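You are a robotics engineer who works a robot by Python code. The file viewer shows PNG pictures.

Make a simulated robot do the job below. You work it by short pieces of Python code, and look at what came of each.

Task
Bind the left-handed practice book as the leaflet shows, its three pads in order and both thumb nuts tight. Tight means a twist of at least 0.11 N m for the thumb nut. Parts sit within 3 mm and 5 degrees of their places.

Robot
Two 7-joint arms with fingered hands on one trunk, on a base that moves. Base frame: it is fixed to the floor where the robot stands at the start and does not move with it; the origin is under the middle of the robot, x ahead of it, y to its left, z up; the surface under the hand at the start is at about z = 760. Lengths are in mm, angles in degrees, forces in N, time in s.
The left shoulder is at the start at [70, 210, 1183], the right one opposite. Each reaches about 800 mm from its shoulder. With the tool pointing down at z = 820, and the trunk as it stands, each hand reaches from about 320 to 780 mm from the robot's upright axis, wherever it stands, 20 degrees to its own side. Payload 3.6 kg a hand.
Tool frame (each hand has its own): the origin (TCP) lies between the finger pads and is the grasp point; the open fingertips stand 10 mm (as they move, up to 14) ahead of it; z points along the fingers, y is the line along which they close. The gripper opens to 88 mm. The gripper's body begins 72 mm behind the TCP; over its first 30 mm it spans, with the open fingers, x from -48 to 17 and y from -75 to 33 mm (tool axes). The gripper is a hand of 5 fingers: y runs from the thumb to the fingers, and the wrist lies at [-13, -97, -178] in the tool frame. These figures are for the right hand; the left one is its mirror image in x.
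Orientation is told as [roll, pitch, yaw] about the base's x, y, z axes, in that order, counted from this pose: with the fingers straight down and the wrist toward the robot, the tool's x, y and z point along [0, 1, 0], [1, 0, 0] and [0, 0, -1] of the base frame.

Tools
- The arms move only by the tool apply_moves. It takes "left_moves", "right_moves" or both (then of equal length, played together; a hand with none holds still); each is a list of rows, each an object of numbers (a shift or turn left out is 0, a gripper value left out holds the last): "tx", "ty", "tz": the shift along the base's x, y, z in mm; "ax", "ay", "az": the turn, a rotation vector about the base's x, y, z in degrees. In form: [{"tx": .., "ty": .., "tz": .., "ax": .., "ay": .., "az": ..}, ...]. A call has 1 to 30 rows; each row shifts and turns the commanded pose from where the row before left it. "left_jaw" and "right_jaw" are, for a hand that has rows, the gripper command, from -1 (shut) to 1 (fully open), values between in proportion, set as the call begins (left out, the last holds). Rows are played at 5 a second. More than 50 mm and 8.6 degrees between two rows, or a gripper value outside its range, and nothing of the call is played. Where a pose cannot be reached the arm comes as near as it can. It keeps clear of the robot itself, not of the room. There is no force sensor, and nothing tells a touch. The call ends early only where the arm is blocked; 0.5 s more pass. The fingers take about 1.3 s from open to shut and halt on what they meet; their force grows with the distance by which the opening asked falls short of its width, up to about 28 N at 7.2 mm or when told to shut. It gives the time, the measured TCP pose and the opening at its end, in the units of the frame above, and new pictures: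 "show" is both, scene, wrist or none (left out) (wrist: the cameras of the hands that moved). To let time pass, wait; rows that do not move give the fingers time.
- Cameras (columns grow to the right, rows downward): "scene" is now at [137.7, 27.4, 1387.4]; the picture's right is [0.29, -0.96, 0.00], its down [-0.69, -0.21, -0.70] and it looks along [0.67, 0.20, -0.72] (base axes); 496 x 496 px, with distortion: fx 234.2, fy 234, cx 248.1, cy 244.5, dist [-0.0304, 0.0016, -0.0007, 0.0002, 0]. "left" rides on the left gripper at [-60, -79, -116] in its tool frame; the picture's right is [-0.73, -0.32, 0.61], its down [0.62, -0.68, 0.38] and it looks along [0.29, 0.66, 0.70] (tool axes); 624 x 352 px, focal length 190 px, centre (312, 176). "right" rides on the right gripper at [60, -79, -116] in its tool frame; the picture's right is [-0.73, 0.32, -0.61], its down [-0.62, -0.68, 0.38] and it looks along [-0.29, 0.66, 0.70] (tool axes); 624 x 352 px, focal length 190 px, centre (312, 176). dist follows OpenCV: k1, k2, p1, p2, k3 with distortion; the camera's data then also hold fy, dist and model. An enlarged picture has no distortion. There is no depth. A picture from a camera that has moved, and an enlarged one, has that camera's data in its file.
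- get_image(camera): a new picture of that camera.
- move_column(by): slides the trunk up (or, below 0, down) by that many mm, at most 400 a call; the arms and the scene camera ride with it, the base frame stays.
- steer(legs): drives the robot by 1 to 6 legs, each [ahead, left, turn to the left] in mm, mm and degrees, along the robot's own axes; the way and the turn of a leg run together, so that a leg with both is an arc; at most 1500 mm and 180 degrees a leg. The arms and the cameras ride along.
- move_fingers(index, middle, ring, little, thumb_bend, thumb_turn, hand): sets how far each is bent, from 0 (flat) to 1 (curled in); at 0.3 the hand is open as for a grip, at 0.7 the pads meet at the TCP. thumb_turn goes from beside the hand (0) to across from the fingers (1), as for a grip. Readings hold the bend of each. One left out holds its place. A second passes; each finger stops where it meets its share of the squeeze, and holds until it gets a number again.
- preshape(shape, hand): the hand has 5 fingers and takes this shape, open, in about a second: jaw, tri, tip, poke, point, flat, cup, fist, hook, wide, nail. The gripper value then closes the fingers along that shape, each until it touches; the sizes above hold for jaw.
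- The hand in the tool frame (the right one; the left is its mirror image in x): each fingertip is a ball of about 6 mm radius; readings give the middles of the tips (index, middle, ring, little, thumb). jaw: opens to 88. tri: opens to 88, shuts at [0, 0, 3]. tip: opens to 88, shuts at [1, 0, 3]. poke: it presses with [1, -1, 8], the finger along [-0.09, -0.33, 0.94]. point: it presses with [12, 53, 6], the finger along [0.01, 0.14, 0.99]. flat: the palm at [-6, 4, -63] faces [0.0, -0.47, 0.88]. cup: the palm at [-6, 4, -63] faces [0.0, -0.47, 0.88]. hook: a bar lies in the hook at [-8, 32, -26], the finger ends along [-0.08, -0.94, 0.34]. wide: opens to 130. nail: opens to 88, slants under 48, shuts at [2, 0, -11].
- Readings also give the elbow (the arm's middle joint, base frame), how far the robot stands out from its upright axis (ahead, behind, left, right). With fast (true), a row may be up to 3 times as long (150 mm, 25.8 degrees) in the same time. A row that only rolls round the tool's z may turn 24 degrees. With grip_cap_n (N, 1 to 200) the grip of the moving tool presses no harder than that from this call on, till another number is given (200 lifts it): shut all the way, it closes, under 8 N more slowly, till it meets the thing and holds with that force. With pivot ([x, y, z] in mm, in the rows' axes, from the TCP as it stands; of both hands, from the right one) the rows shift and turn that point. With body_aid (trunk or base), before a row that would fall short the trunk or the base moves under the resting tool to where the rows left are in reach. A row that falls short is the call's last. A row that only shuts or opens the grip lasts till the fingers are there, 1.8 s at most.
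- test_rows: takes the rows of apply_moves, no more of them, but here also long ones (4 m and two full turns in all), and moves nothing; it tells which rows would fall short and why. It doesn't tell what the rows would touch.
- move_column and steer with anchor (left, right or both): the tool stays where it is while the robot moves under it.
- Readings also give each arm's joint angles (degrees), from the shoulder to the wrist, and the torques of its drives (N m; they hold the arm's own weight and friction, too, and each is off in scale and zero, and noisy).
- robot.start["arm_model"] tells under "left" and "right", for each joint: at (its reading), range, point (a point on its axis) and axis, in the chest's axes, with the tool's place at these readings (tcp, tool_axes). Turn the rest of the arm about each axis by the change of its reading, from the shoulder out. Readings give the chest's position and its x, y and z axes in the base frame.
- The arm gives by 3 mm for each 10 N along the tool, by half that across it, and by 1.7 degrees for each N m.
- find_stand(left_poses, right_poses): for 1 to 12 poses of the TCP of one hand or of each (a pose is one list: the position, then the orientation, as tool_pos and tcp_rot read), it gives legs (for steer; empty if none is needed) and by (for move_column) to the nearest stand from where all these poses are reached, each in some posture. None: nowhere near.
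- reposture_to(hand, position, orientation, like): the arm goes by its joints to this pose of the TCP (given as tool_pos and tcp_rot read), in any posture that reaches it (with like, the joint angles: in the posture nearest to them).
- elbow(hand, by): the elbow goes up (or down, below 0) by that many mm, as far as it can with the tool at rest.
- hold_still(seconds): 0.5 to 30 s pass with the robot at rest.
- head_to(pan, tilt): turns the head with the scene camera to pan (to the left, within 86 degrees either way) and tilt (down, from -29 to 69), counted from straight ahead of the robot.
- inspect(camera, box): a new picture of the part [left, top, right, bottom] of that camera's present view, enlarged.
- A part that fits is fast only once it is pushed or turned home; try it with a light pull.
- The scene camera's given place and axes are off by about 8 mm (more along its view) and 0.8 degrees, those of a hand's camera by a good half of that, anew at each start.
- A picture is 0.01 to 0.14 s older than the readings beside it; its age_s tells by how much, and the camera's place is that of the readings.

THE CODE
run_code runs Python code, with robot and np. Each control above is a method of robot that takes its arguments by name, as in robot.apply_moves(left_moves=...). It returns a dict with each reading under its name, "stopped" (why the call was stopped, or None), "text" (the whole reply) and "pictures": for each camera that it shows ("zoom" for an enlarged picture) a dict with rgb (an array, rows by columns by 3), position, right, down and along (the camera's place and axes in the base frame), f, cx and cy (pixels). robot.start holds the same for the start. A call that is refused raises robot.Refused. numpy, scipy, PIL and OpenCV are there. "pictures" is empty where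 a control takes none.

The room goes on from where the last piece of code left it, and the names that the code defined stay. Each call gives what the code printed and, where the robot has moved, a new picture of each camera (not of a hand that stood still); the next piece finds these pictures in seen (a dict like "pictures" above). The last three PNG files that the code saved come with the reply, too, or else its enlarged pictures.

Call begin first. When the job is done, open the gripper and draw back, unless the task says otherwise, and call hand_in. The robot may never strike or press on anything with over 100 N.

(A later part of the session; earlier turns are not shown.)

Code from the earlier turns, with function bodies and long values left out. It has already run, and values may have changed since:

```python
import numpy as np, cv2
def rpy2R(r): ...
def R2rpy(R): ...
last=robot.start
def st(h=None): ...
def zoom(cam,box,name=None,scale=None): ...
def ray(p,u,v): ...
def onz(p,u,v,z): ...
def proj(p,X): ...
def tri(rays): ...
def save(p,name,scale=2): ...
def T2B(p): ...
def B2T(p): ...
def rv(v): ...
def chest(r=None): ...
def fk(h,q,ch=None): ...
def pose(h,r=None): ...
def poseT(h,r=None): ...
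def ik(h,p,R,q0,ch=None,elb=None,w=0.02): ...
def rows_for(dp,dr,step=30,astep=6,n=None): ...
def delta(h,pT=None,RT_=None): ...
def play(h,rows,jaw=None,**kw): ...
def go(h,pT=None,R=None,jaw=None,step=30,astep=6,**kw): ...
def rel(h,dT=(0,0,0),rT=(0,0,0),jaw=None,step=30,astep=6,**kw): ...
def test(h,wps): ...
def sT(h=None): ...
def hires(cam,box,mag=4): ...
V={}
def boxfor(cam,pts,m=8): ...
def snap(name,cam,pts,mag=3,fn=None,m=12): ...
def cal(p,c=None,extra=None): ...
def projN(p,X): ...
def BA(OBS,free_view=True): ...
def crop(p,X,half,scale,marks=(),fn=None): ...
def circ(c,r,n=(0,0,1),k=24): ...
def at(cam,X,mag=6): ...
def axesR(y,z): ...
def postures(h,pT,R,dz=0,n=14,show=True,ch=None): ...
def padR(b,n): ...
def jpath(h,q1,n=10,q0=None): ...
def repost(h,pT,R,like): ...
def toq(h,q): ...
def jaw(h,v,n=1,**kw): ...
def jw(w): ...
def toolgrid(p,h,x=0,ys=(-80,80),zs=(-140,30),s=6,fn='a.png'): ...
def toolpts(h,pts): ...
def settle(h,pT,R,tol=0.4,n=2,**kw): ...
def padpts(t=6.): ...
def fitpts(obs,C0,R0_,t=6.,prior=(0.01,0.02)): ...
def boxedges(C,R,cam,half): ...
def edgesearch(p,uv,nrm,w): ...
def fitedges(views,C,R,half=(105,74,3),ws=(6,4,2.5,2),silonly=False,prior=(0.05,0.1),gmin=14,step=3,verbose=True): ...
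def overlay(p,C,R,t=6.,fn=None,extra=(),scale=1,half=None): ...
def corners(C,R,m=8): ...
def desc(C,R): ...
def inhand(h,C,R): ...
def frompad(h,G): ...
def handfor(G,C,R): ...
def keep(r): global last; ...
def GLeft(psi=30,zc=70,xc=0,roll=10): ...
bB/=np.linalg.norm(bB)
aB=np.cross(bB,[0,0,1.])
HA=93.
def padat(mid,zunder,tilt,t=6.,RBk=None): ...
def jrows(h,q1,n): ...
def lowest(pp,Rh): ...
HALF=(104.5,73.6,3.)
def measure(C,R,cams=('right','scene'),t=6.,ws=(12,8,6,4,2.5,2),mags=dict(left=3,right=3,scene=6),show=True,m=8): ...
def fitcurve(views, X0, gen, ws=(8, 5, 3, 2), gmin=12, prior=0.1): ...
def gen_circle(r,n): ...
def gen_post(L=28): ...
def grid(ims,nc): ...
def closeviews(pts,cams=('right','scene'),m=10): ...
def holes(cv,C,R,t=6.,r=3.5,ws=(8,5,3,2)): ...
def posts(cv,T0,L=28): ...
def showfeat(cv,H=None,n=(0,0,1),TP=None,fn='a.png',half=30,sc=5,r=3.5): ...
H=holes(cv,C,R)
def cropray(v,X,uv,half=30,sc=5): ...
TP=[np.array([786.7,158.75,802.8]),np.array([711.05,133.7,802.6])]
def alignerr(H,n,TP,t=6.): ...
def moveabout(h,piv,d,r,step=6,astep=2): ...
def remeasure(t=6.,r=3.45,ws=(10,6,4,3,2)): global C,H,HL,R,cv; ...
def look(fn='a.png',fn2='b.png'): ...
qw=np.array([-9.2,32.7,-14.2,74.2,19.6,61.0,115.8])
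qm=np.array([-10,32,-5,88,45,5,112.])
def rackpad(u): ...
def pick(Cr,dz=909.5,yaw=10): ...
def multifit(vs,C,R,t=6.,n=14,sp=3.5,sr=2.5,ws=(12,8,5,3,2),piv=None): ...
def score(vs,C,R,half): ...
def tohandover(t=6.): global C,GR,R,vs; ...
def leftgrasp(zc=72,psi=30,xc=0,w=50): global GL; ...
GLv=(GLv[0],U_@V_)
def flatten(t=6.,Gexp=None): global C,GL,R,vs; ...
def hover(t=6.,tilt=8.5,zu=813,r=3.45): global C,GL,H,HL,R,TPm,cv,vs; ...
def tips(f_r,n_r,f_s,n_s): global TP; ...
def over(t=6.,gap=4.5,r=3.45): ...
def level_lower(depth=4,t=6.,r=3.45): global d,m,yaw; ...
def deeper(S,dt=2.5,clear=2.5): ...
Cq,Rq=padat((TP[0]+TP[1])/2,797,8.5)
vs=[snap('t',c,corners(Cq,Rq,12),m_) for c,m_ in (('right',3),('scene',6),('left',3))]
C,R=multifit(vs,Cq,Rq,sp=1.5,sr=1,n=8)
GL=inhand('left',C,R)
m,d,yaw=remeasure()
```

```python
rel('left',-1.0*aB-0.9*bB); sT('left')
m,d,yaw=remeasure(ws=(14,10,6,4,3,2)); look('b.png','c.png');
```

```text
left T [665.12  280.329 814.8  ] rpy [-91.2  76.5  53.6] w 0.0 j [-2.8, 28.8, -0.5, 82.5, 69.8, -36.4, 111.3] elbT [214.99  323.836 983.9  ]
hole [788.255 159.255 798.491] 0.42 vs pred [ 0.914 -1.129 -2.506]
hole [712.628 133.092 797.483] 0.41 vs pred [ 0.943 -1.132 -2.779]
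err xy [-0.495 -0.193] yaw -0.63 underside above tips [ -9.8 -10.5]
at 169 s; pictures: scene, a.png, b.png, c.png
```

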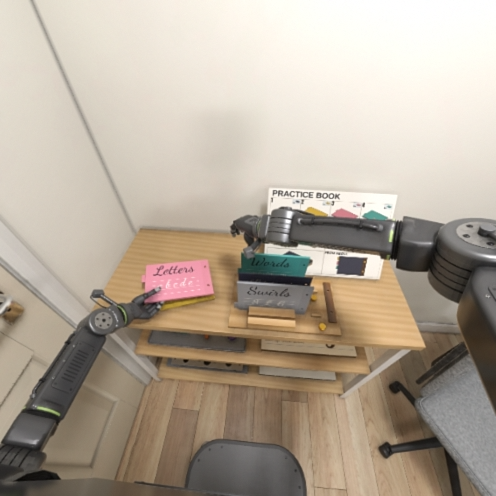

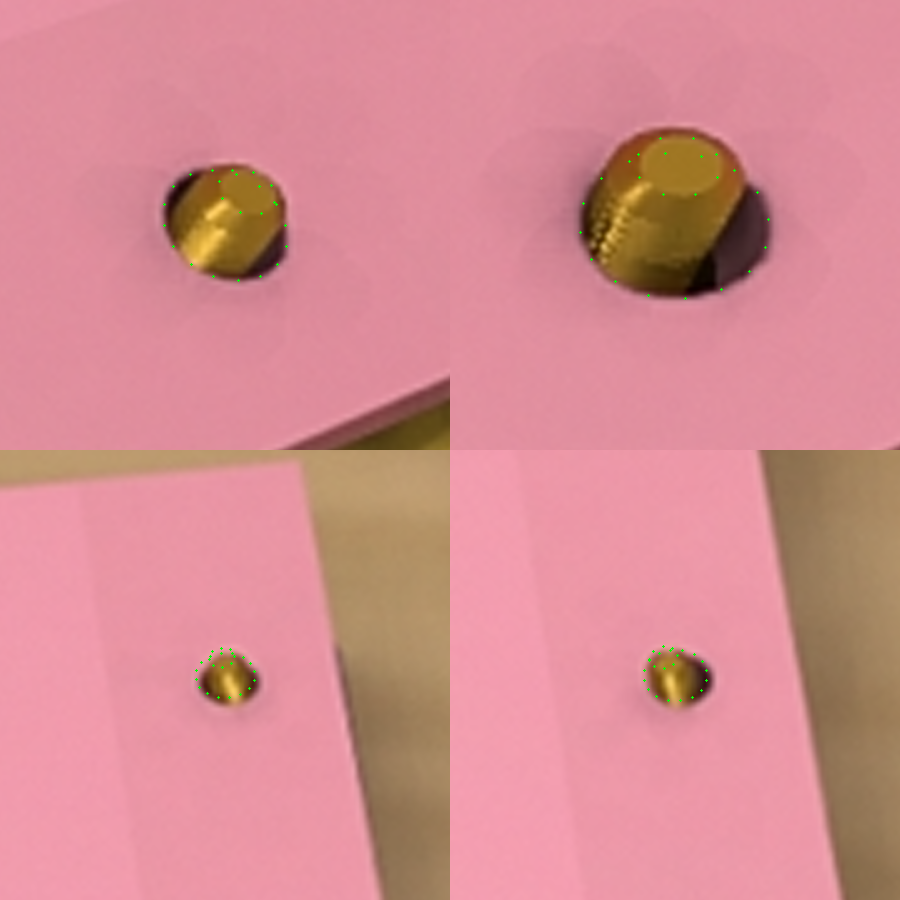

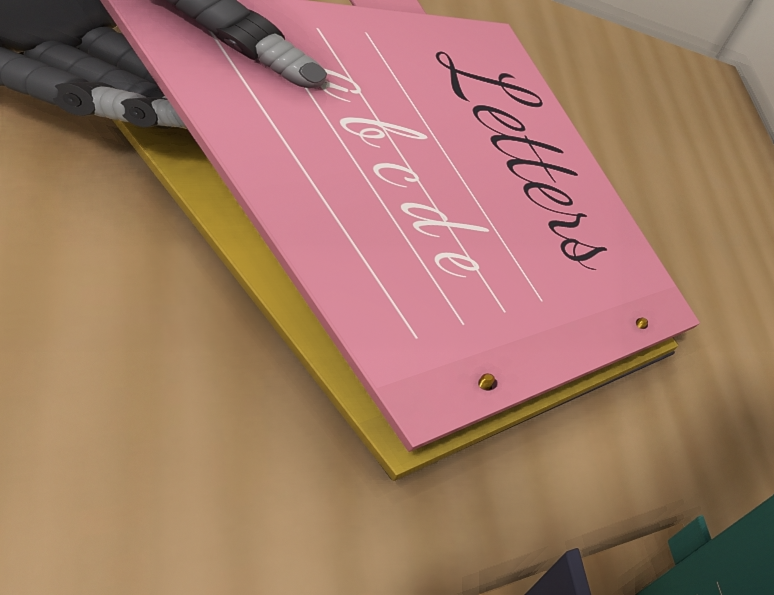

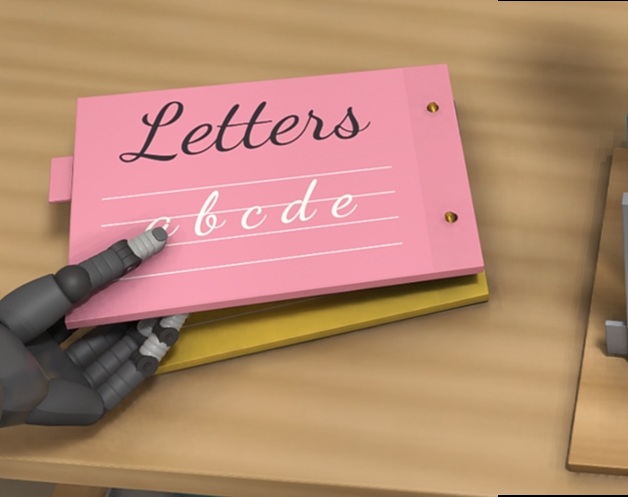

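```python
rel('left',-0.7*aB-0.5*bB+[0,0,-1]); look('c.png',None)
zt=poseT('left')[1][:,2].copy(); print(zt); zt[2]=0; zt/=np.linalg.norm(zt)
rel('left',[0,0,2],jaw=jw(16)); jaw('left',jw(16)); sT('left'); look();
```

```text
[ 0.815 -0.58   0.005]
left T [664.049 281.83  814.8  ] rpy [-90.   76.1  54.8] w 14.3 j [-3.1, 29.0, -0.5, 83.0, 69.0, -36.4, 112.0] elbT [215.981 325.342 982.4  ]
at 171 s; pictures: scene, left, c.png, a.png, b.png
```

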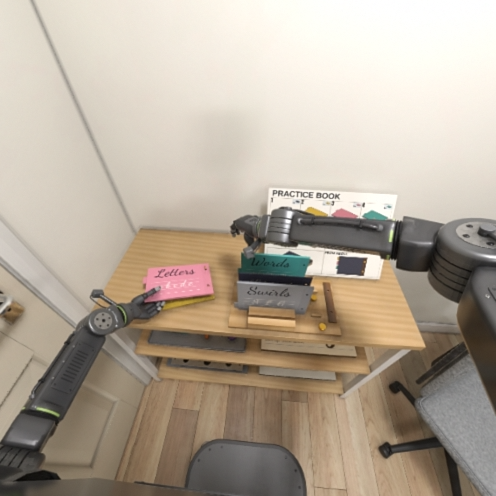

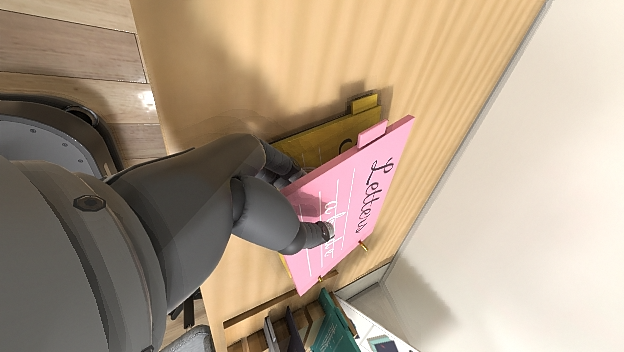

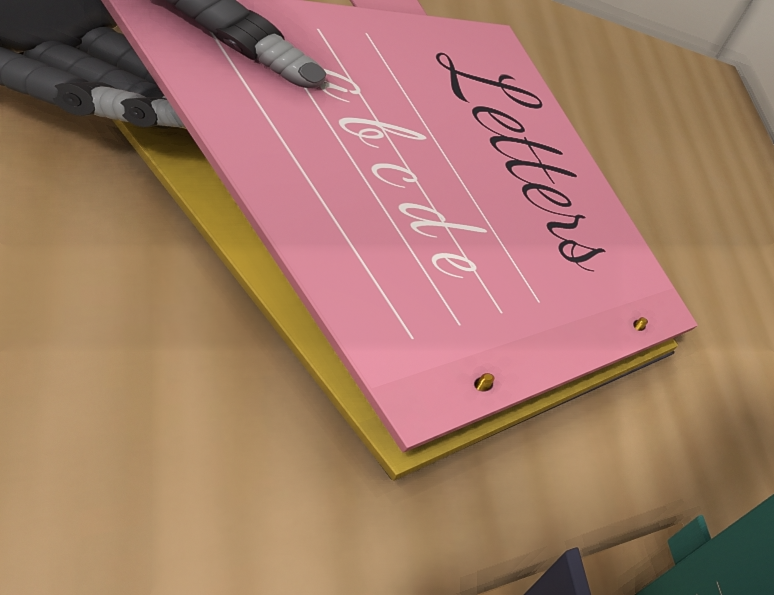

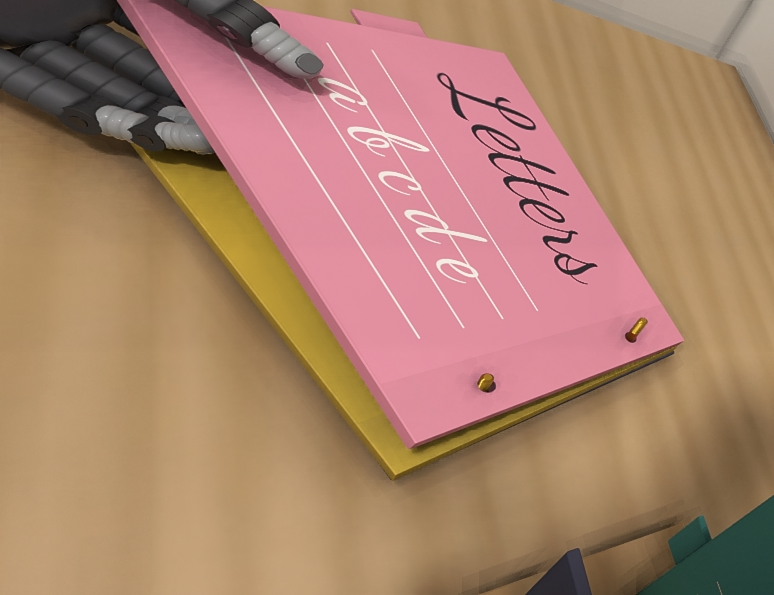

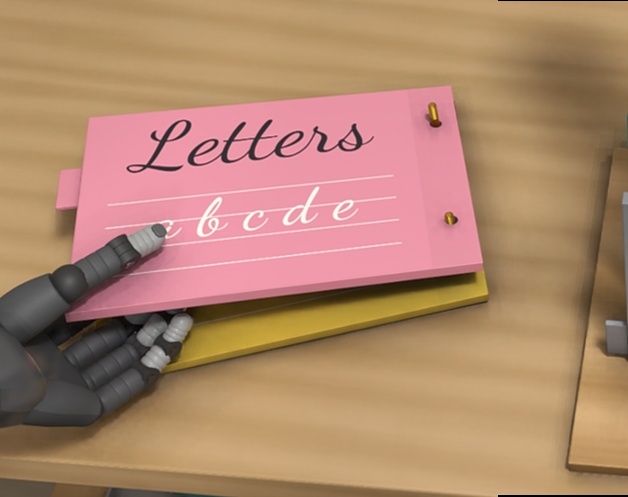

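```python
def release():
    for w,up,bk in [(34,4.5,10),(52,4.5,10),(70,4,10),(88,4,10)]:
        rel('left',np.array([0,0,up])-bk*zt,jaw=jw(w),step=6)
    look('c.png',None)
    rel('left',-36*zt,step=6); sT('left'); return look()
a,b=release()
```

```text
left T [602.466 323.957 831.5  ] rpy [-90.2  76.1  54.7] w 80.9 j [-16.6, 33.7, 8.4, 91.7, 78.4, -37.7, 106.9] elbT [159.097 349.825 998.8  ]
at 178 s; pictures: scene, left, c.png, a.png, b.png
```

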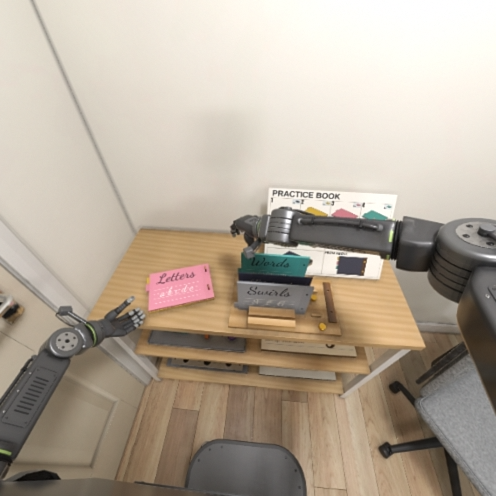

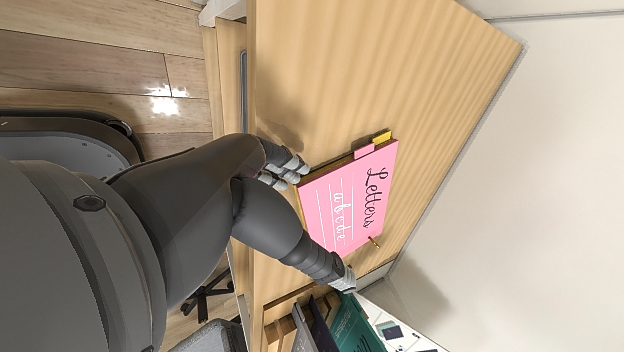

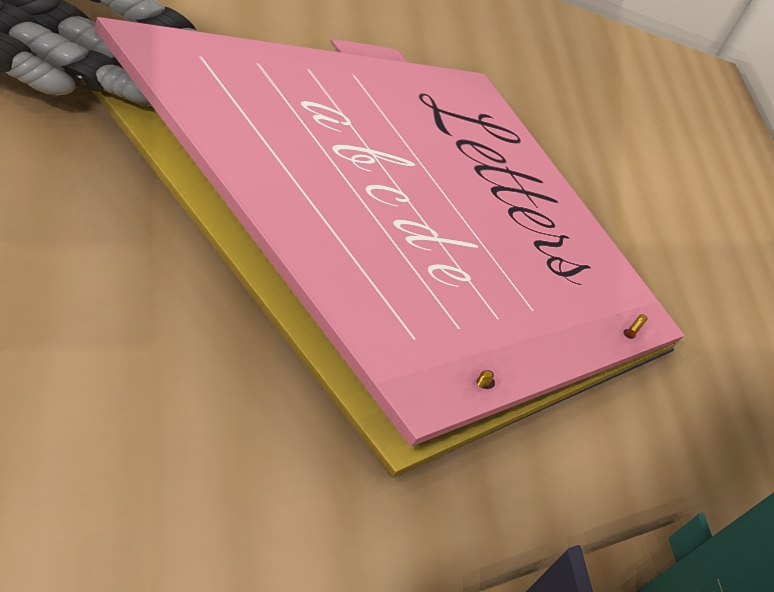

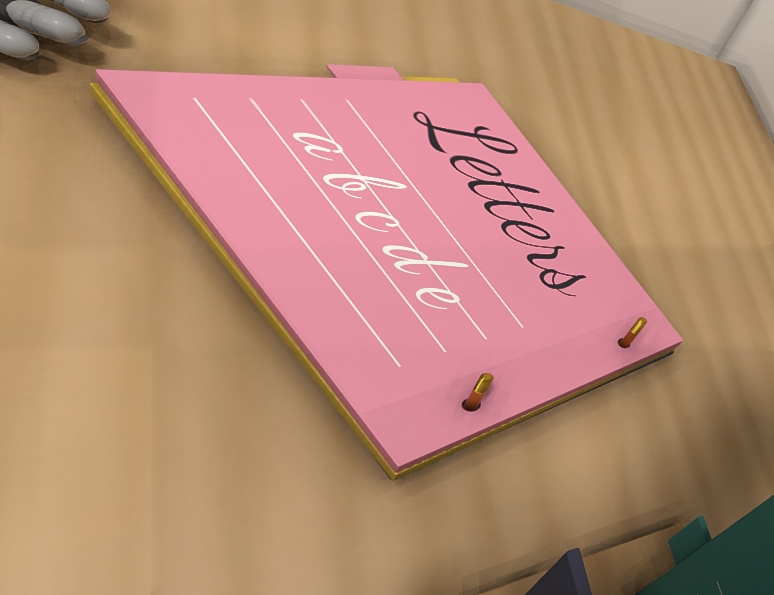

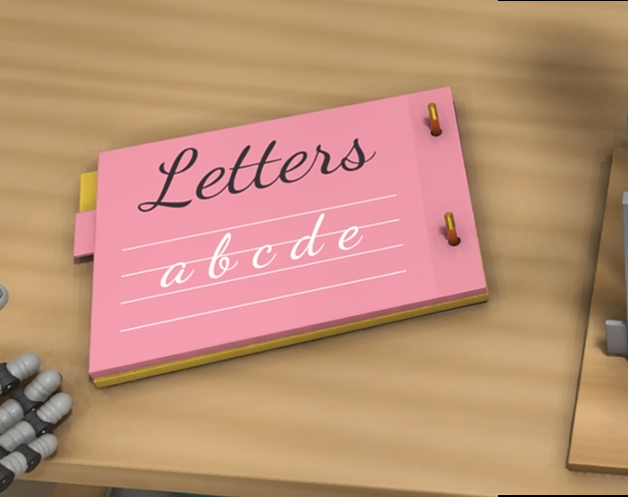

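```python
def leftwait():
    rel('left',[0,0,60],step=20)
    play('left',jrows('left',qm,10)); play('left',jrows('left',qw,10)); sT('left')
leftwait()
RY=rpy2R([0,0,12])
go('right',[750,-76,985],RY,jaw=jw(24),step=25)
go('right',[756.5,-76,940],RY,step=15); settle('right',[756.5,-76,940],RY,tol=0.8); sT('right')
Cq,Rq=rackpad(757.)
vs=[snap('t',c,corners(Cq,Rq,12),m_) for c,m_ in (('right',3),('scene',6))]
C,R=multifit(vs,Cq,Rq,sp=1,sr=0.5,n=5,ws=(6,4,3,2)); print(inhand('right',C,R)[0], 'top',C+74*R[:,1])
print('leaflet top-left',tri([ray(cal(V['l6']),349,226),ray(cal(V['r5']),917,244)]))
```

```text
left T [577.917 264.72  933.7  ] rpy [-120.9   -8.2   35. ] w 80.9 j [-5.6, 40.3, -27.8, 74.2, 35.0, 65.0, 107.2] elbT [ 202.986  363.996 1004.2  ]
right T [756.769 -74.478 939.3  ] rpy [ 0.   0.1 11.7] w 22.9 j [84.5, 20.8, -106.4, 78.2, 53.4, -49.4, 64.8] elbT [ 489.974 -327.084 1213.   ]
edge fit n 486 med 0.44 inl 0.56
score 0.682
C [758.079 -79.396 845.626] a [-0.004 -1.     0.003] b [-0.     0.003  1.   ] n [-1.     0.004 -0.   ]
[-5.081  0.449 93.673] top [758.057 -79.159 919.626]
leaflet top-left (array([ 960.458,  -48.621, 1024.204]), [0.6461139436760727, 0.6461139436761539])
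at 191 s; pictures: scene, right, left, a.png, b.png
```

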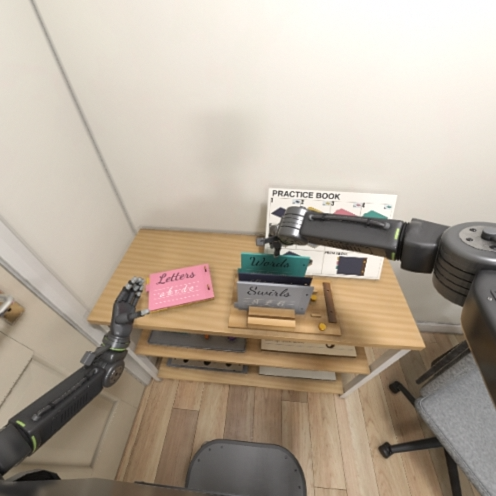

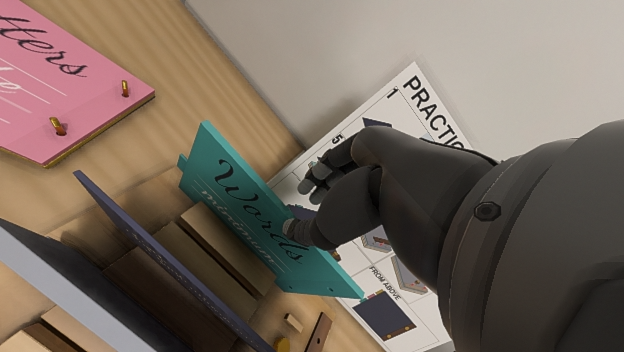

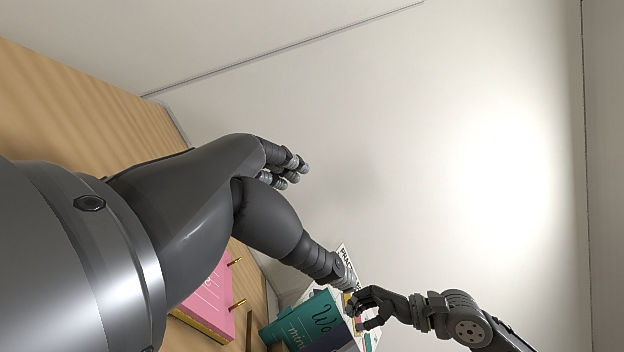

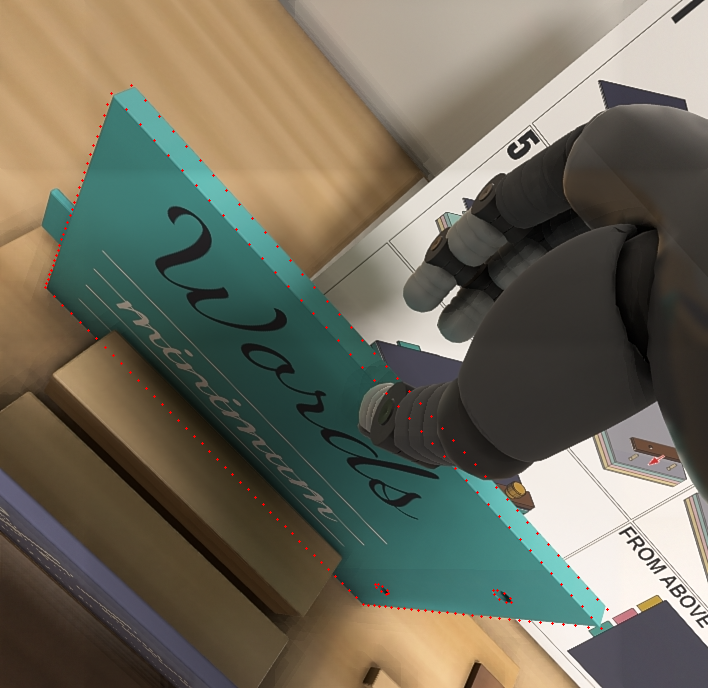

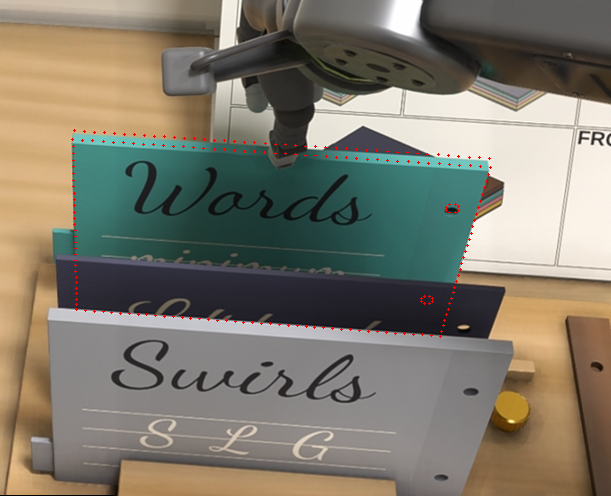

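```python
rel('right',[0.5,-4,0]); o,_=poseT('right'); rel('right',[0,0,894-o[2]],step=8); jaw('right',-1); jaw('right',-1,1); sT('right'); print(last['right_fingertips'])
G=inhand('right',C,R); print(G[0])
rel('right',[0,0,42],step=4); sT('right'); print(last['right_fingertips'])
C,R=frompad('right',G)
vs=[snap('t',c,corners(C,R,15),m_) for c,m_ in (('right',3),('scene',6))]
C,R=multifit(vs,C,R,piv=poseT('right')[0],sp=2,sr=4,n=20); GR=inhand('right',C,R); print(GR)
```

```text
right T [756.396 -80.567 891.   ] rpy [-0.1  0.1 11.8] w 0.2 j [79.8, 19.3, -108.2, 73.6, 49.4, -44.9, 66.3] elbT [ 490.319 -319.443 1189.6  ]
[[4.4, 8.0, 3.3], [-10.3, 5.2, 2.7], [-22.8, 1.8, 1.0], [-35.1, 2.1, -10.3], [0.9, -5.8, 1.9]]
[ 0.881  1.966 45.369]
right T [757.295 -81.51  933.5  ] rpy [-0.1  0.1 11.7] w 0.2 j [84.2, 21.2, -106.9, 77.9, 53.1, -48.5, 64.7] elbT [ 491.481 -328.487 1213.2  ]
[[4.4, 8.0, 3.3], [-6.3, 4.9, 2.5], [-22.7, 0.4, -0.3], [-35.1, 2.1, -10.3], [3.3, -7.5, 2.6]]
edge fit n 497 med 0.57 inl 0.64
score 0.707
C [756.904 -78.468 888.003] a [-0.088 -0.996  0.012] b [0.017 0.011 1.   ] n [-0.996  0.088  0.016]
(array([ 3.138,  0.313, 45.491]), array([[-0.957,  0.005,  0.289],
       [-0.288,  0.017, -0.957],
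       [-0.01 , -1.   , -0.015]]))
at 201 s; pictures: scene, right, a.png, b.png
```

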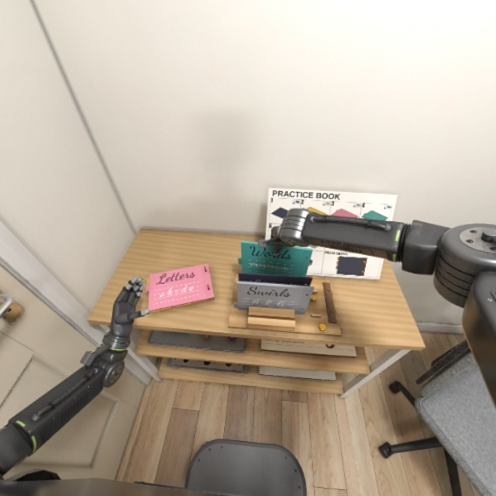

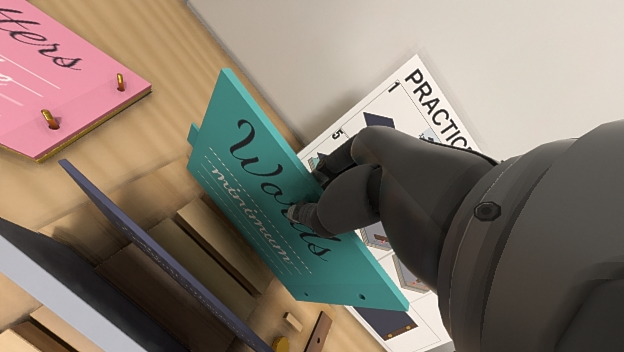

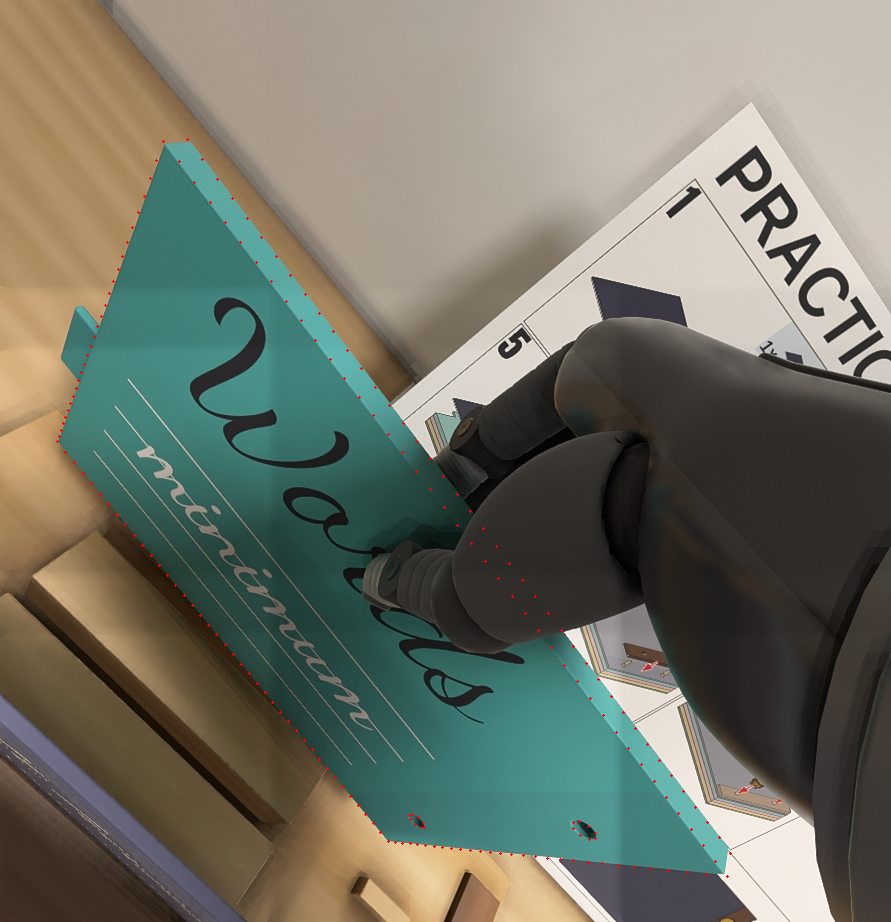

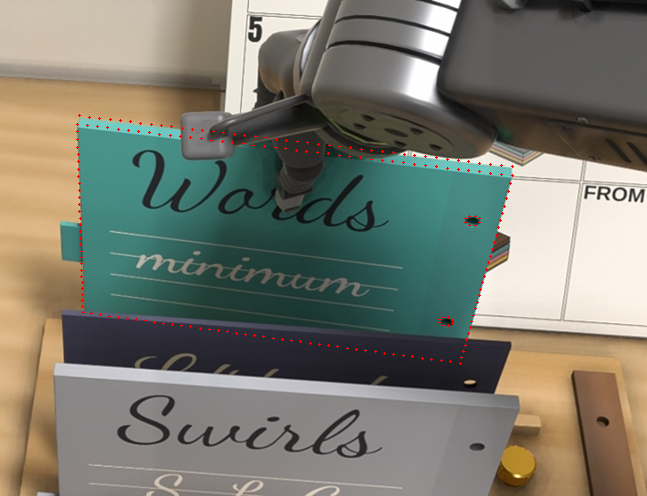

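```python
rel('right',[-8,0,130],[0,0,5],step=15); sT('right')
tohandover()
leftgrasp(zc=71)
vs=[snap('t',c,corners(C,R,12),m) for c,m in (('right',3),('scene',6),('left',3))]
for v,fn in zip(vs,['a.png','b.png','c.png']): overlay(v,C,R,fn=fn)
```

```text
right T [ 747.443  -79.278 1065.   ] rpy [-0.   0.1 16.9] w 0.2 j [96.9, 26.4, -101.6, 87.0, 67.5, -56.4, 53.3] elbT [ 483.758 -355.111 1280.1  ]
hand [ 652.072  137.623 1060.491] 46.76763594964085
right T [ 654.06   137.812 1059.5  ] rpy [ 0.  -0.1 46.7] w 0.2 j [95.2, 0.9, -98.6, 79.5, 73.4, -51.9, 40.4] elbT [ 503.227 -219.414 1273.9  ]
edge fit n 625 med 0.99 inl 0.5
score 0.548
C [ 651.671  138.613 1013.057] a [ 0.589 -0.808  0.002] b [0.017 0.015 1.   ] n [-0.808 -0.589  0.023]
[ 2.288 -1.136 46.441] [  5.87   -0.708 166.091]
left T [615.228 189.453 975.8  ] rpy [-120.3   -5.4   40.1] w 49.7 j [-6.6, 31.9, -23.3, 90.7, 40.0, 46.3, 91.0] elbT [196.347 330.923 983.8  ]
[-0.957 -1.343 72.788] corner [ 10.462  -2.757 -55.152]
at 215 s; pictures: scene, right, left, a.png, b.png, c.png
```

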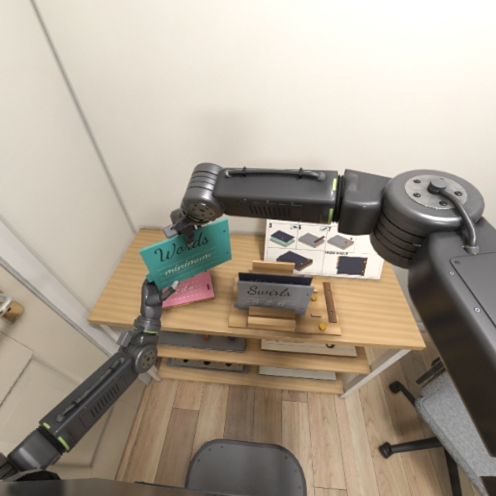

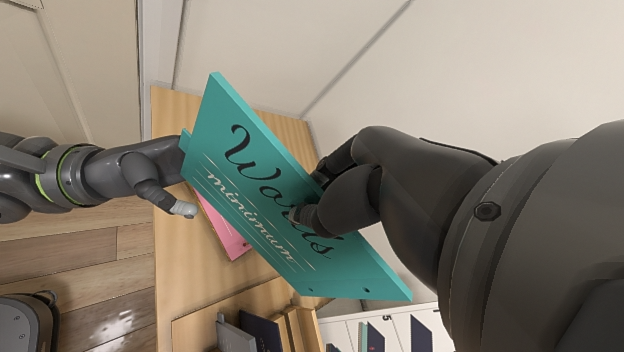

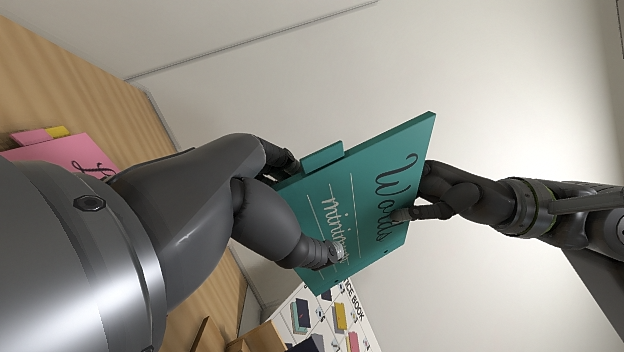

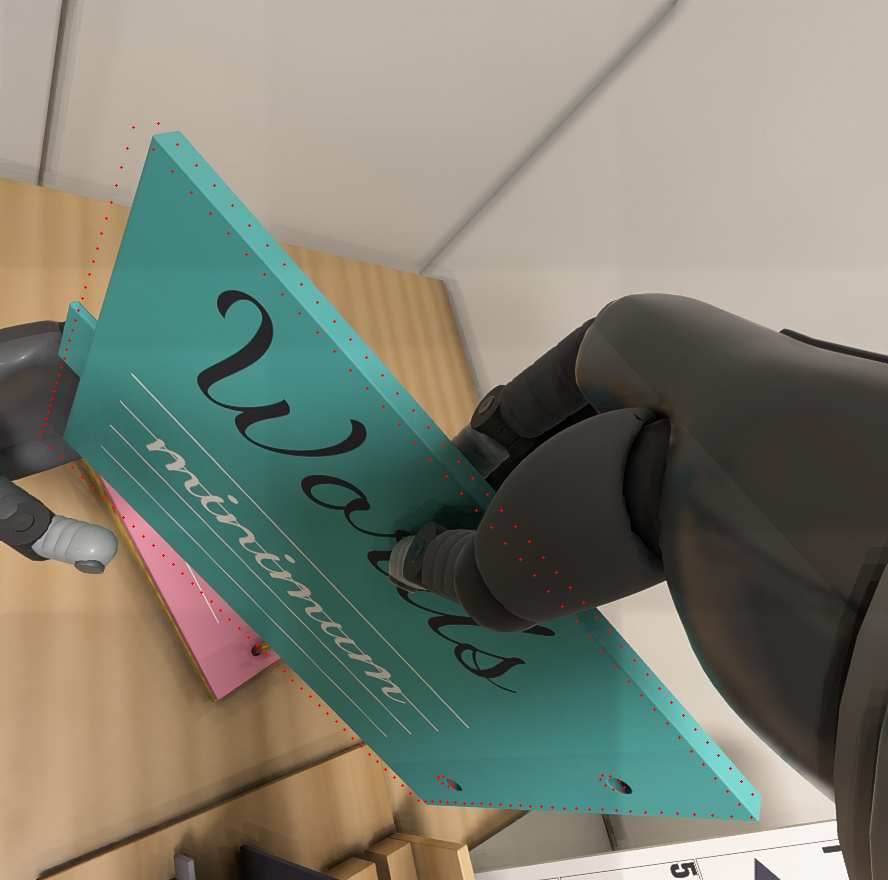

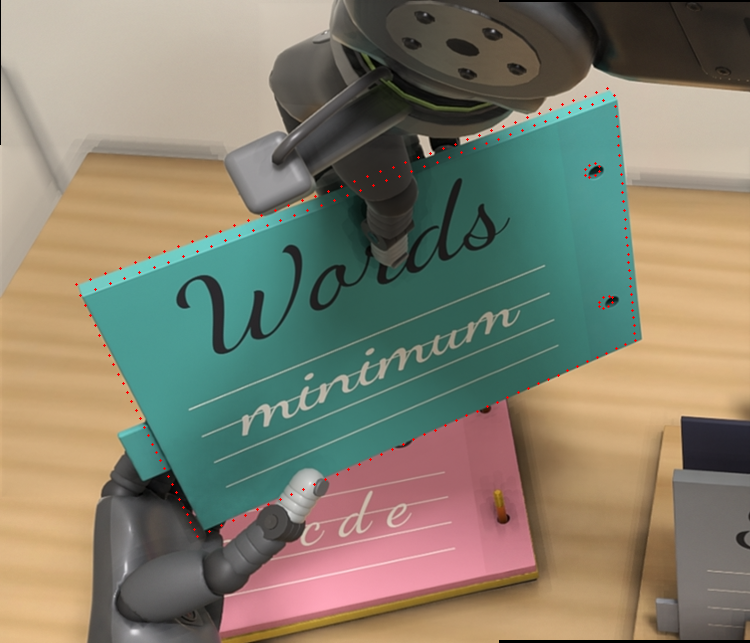

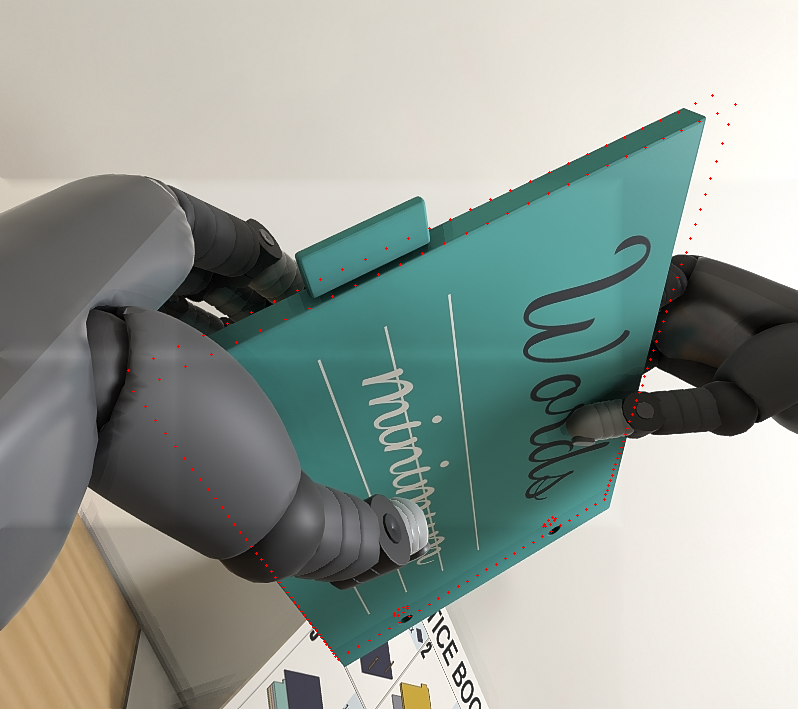

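```python
C,R=fitpts([(vs[0],dict(Ftl=(153,135),Btl=(179,131),Fbl=(64,436),Fbr=(427,803),Ftr=(758,821),Fh1=(620,787),Fh2=(452,785))),(vs[1],dict(Ftl=(84,297),Btl=(80,285),Fbl=(204,530),Fbr=(641,339),Fh1=(596,172),Fh2=(611,301))),(vs[2],dict(Ftl=(706,118),Btl=(686,108),Fbr=(344,667),Ftr=(609,508),Fh1=(555,530),Fh2=(405,619)))],C,R)
GL=inhand('left',C,R); cn=GL[0]+GL[1]@[-105,-74,0]; print(GL,cn)
c2,r2=fitedges([vs[2]],C,R,half=HALF,ws=(8,5,3,2)); G2=inhand('left',c2,r2); print('left only',G2[0],G2[0]+G2[1]@[-105,-74,0])
```

```text
res [  0.2   3.   -1.6   3.   -1.2   2.5  -2.4   4.2  -0.9   6.   -2.9   3.2  -0.    2.5  -2.3  -6.4  -1.8  -5.2  -0.2  -4.8   1.1  -3.4   0.3  -3.6
   0.9  -3.1   1.  -13.   -0.1 -11.   -1.6  -6.9  -0.5  -6.5  -2.6  -5.7  -1.3  -6.6]
(array([ 1.046,  0.49 , 74.589]), array([[ 0.474, -0.869, -0.143],
       [-0.098,  0.109, -0.989],
       [ 0.875,  0.483, -0.034]])) [ 15.507   2.728 -53.031]
edge fit n 224 med 0.16 inl 0.83
left only [ 2.054 -1.433 75.621] [ 16.103   1.155 -52.039]
at 215 s; pictures: none, as the robot has not moved
```

```python
o,Rh=poseT('left'); rel('left',Rh@[4,0,5],step=4)
def takeover(t=6.):
    global C,R,GL,vs
    jaw('left',-1); jaw('left',-1,1); print(last['left_fingertips'])
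    jaw('right',jw(50)); rel('right',[0,0,52],step=16)
    C,R=frompad('left',GLv)
    vs=[snap('t',c,corners(C,R,20),m) for c,m in (('right',3),('scene',5),('left',3))]
    C,R=multifit(vs,C,R,t=t,piv=poseT('left')[0],sp=1.5,sr=3.5,n=16); GL=inhand('left',C,R); print(GL,'corner',GL[0]+GL[1]@[-105,-74,0])
takeover()
```

```text
[[-6.4, 7.1, 3.3], [9.5, 4.3, 2.6], [23.6, 1.0, 0.0], [36.9, 0.9, -9.8], [-2.6, -6.3, 1.9]]
edge fit n 881 med 0.64 inl 0.7
score 0.785
C [ 651.955  132.446 1003.655] a [ 0.478 -0.871 -0.111] b [ 0.193 -0.02   0.981] n [-0.857 -0.491  0.158]
(array([ 6.884, -4.574, 66.103]), array([[ 0.572, -0.762, -0.302],
       [-0.201,  0.227, -0.953],
       [ 0.795,  0.606, -0.024]])) corner [  3.241  -0.213 -62.227]
at 222 s; pictures: scene, right, left, a.png, b.png, c.png
```

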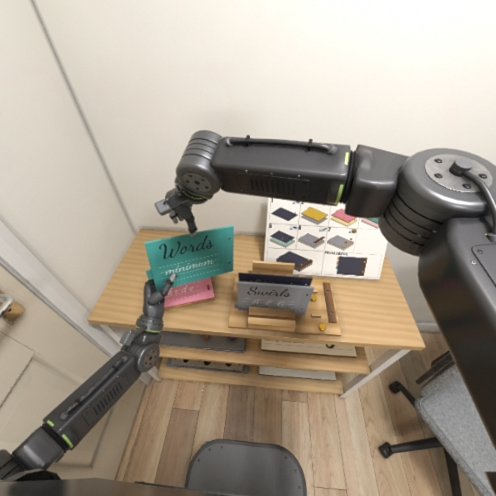

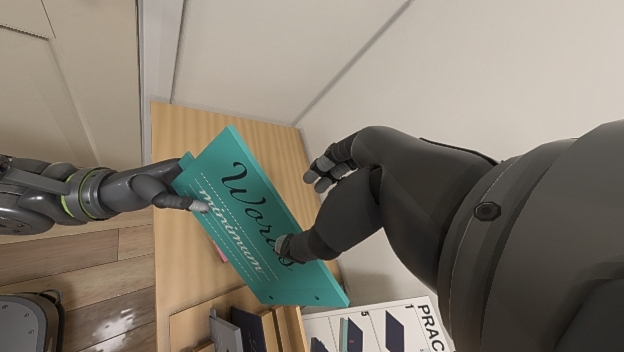

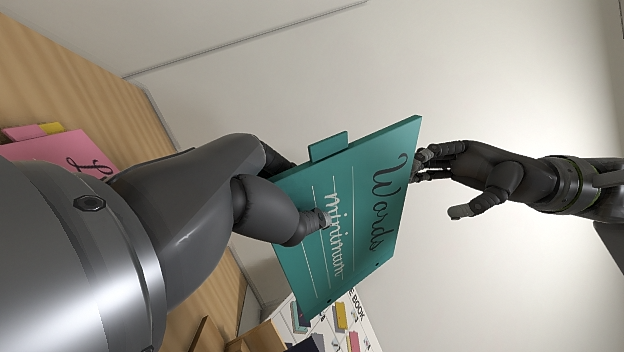

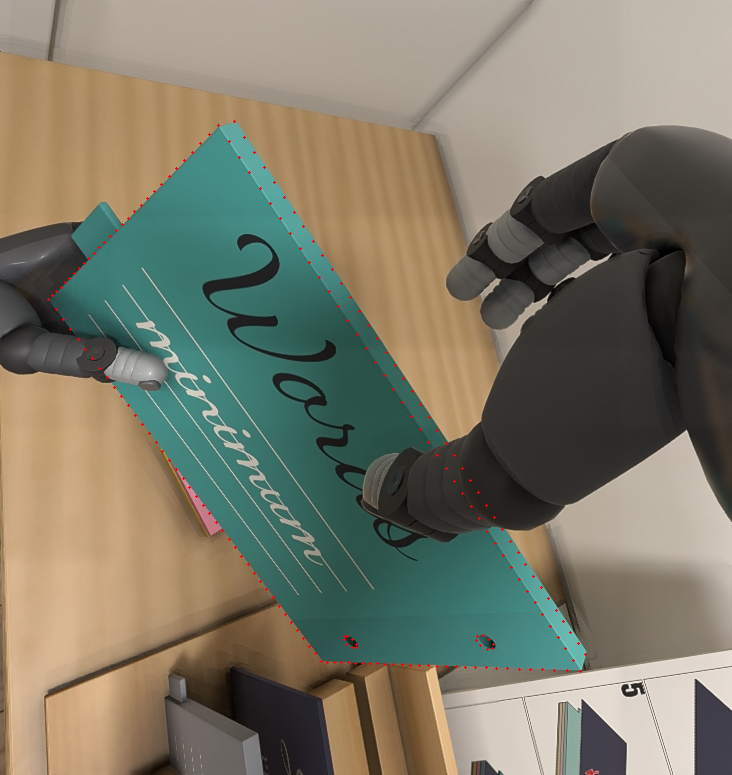

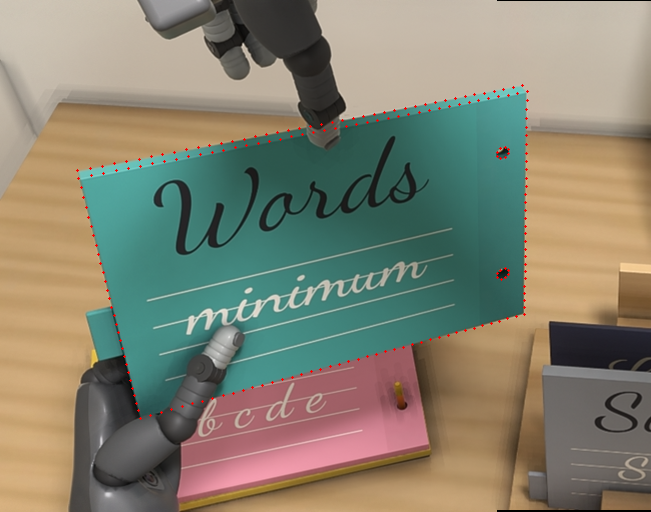

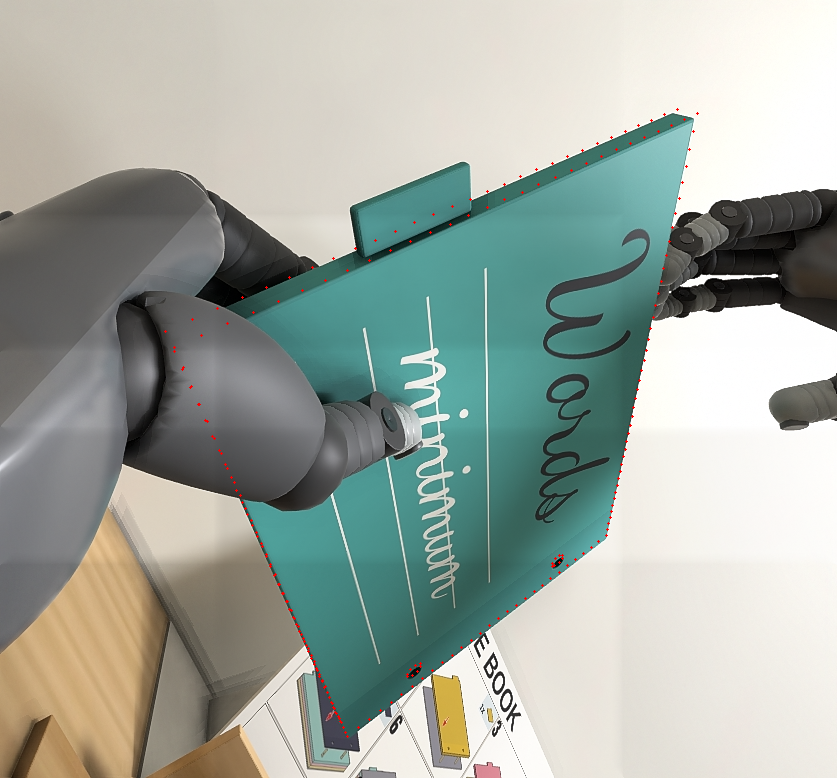

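```python
flatten()
```

```text
[ -5.902  33.203   7.618  91.854  74.349 -46.476 116.793] 0.006344698588246155
[616. 182. 978.] wr [455. 239. 869.] br [720.  58. 925.] tr [ 737.   54. 1072.]
[651. 216. 956.] wr [468. 263. 885.] br [742.  88. 890.] tr [ 793.   97. 1028.]
[674. 247. 933.] wr [478. 288. 901.] br [748. 112. 863.] tr [830. 136. 984.]
[684. 273. 913.] wr [485. 313. 918.] br [742. 127. 848.] tr [848. 166. 944.]
[683. 291. 898.] wr [490. 339. 936.] br [726. 135. 845.] tr [850. 183. 911.]
[673. 301. 890.] wr [492. 364. 955.] br [702. 137. 856.] tr [837. 189. 889.]
[655. 304. 890.] wr [491. 389. 974.] br [671. 136. 880.] tr [812. 183. 880.]
left T [657.004 307.061 887.3  ] rpy [-105.    79.7   38.6] w 0.1 j [-6.7, 36.3, 5.3, 93.0, 75.4, -43.9, 119.2] elbT [ 202.063  364.843 1002.8  ]
edge fit n 963 med 0.53 inl 0.7
score 0.833
C [706.216 259.865 884.809] a [ 0.306 -0.952 -0.015] b [ 0.946  0.306 -0.104] n [0.104 0.017 0.994]
(array([ 9.356,  3.733, 67.376]), array([[ 0.585, -0.774, -0.244],
       [-0.05 ,  0.266, -0.963],
       [ 0.81 ,  0.575,  0.117]])) corner [  5.211 -10.739 -60.195]
at 230 s; pictures: scene, right, left, a.png, b.png, c.png
```

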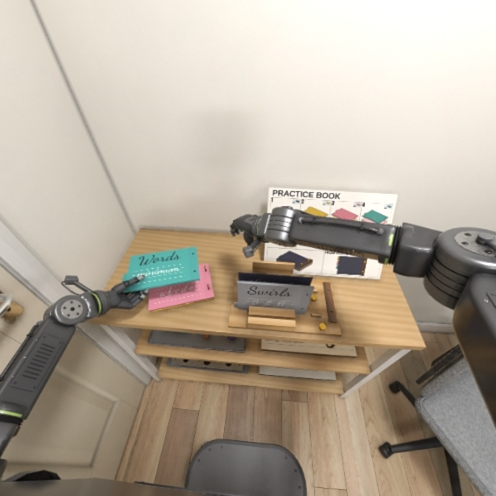

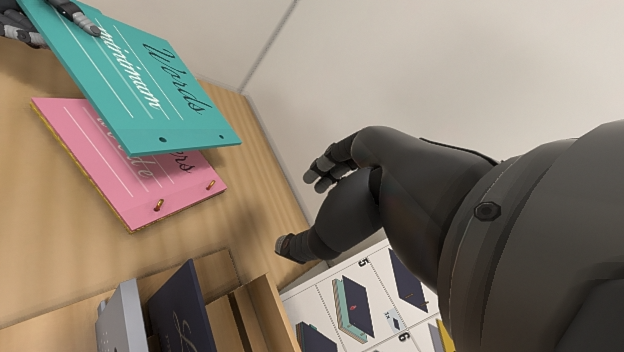

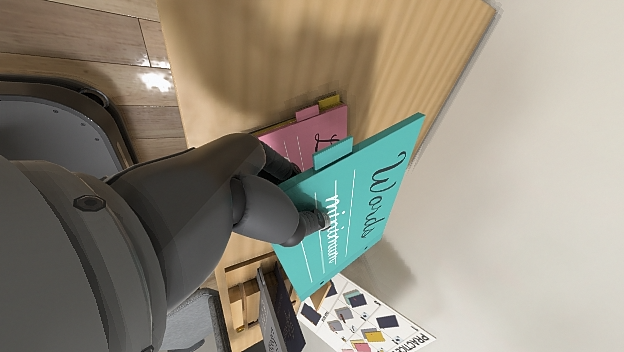

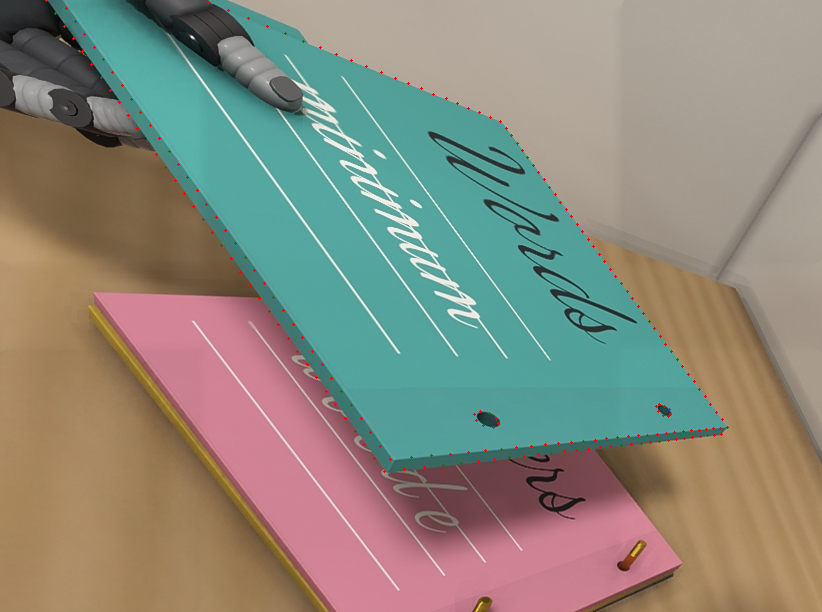

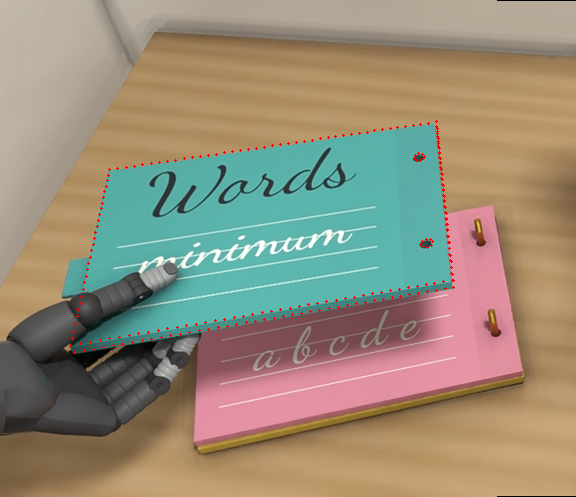

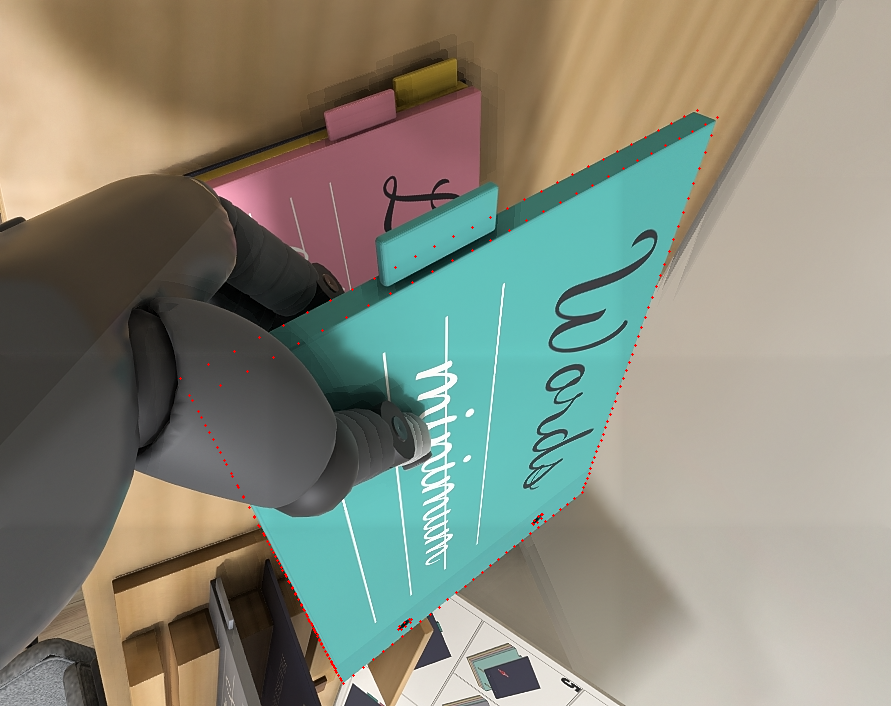

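```python
hover(tilt=10.5,zu=812)
print('tilt about b',np.degrees(np.arcsin(-R[2,0])),'about a',np.degrees(np.arcsin(R[2,1])),lowest(*poseT('left')))
```

```text
lowest [634.918 311.575 799.071]
left T [663.739 300.141 841.8  ] rpy [-84.8  69.8  58.1] w 0.1 j [-4.8, 33.0, 0.6, 88.1, 65.3, -36.7, 113.7] elbT [208.802 345.868 990.9  ]
edge fit n 939 med 0.68 inl 0.67
C [712.398 253.822 833.05 ] a [ 0.298 -0.937 -0.18 ] b [0.953 0.302 0.008] n [ 0.046 -0.174  0.984]
hole [781.531 181.233 815.753] 0.37 vs pad fit [ 3.132  3.046 -3.835]
hole [704.489 156.851 815.752] 0.39 vs pad fit [ 2.363  2.792 -3.159]
tilt about b 10.377202327411524 about a 0.4846548584191411 (array([634.946, 310.596, 800.043]), array([ 23.,  37., -28.]))
at 232 s; pictures: scene, left, a.png
```

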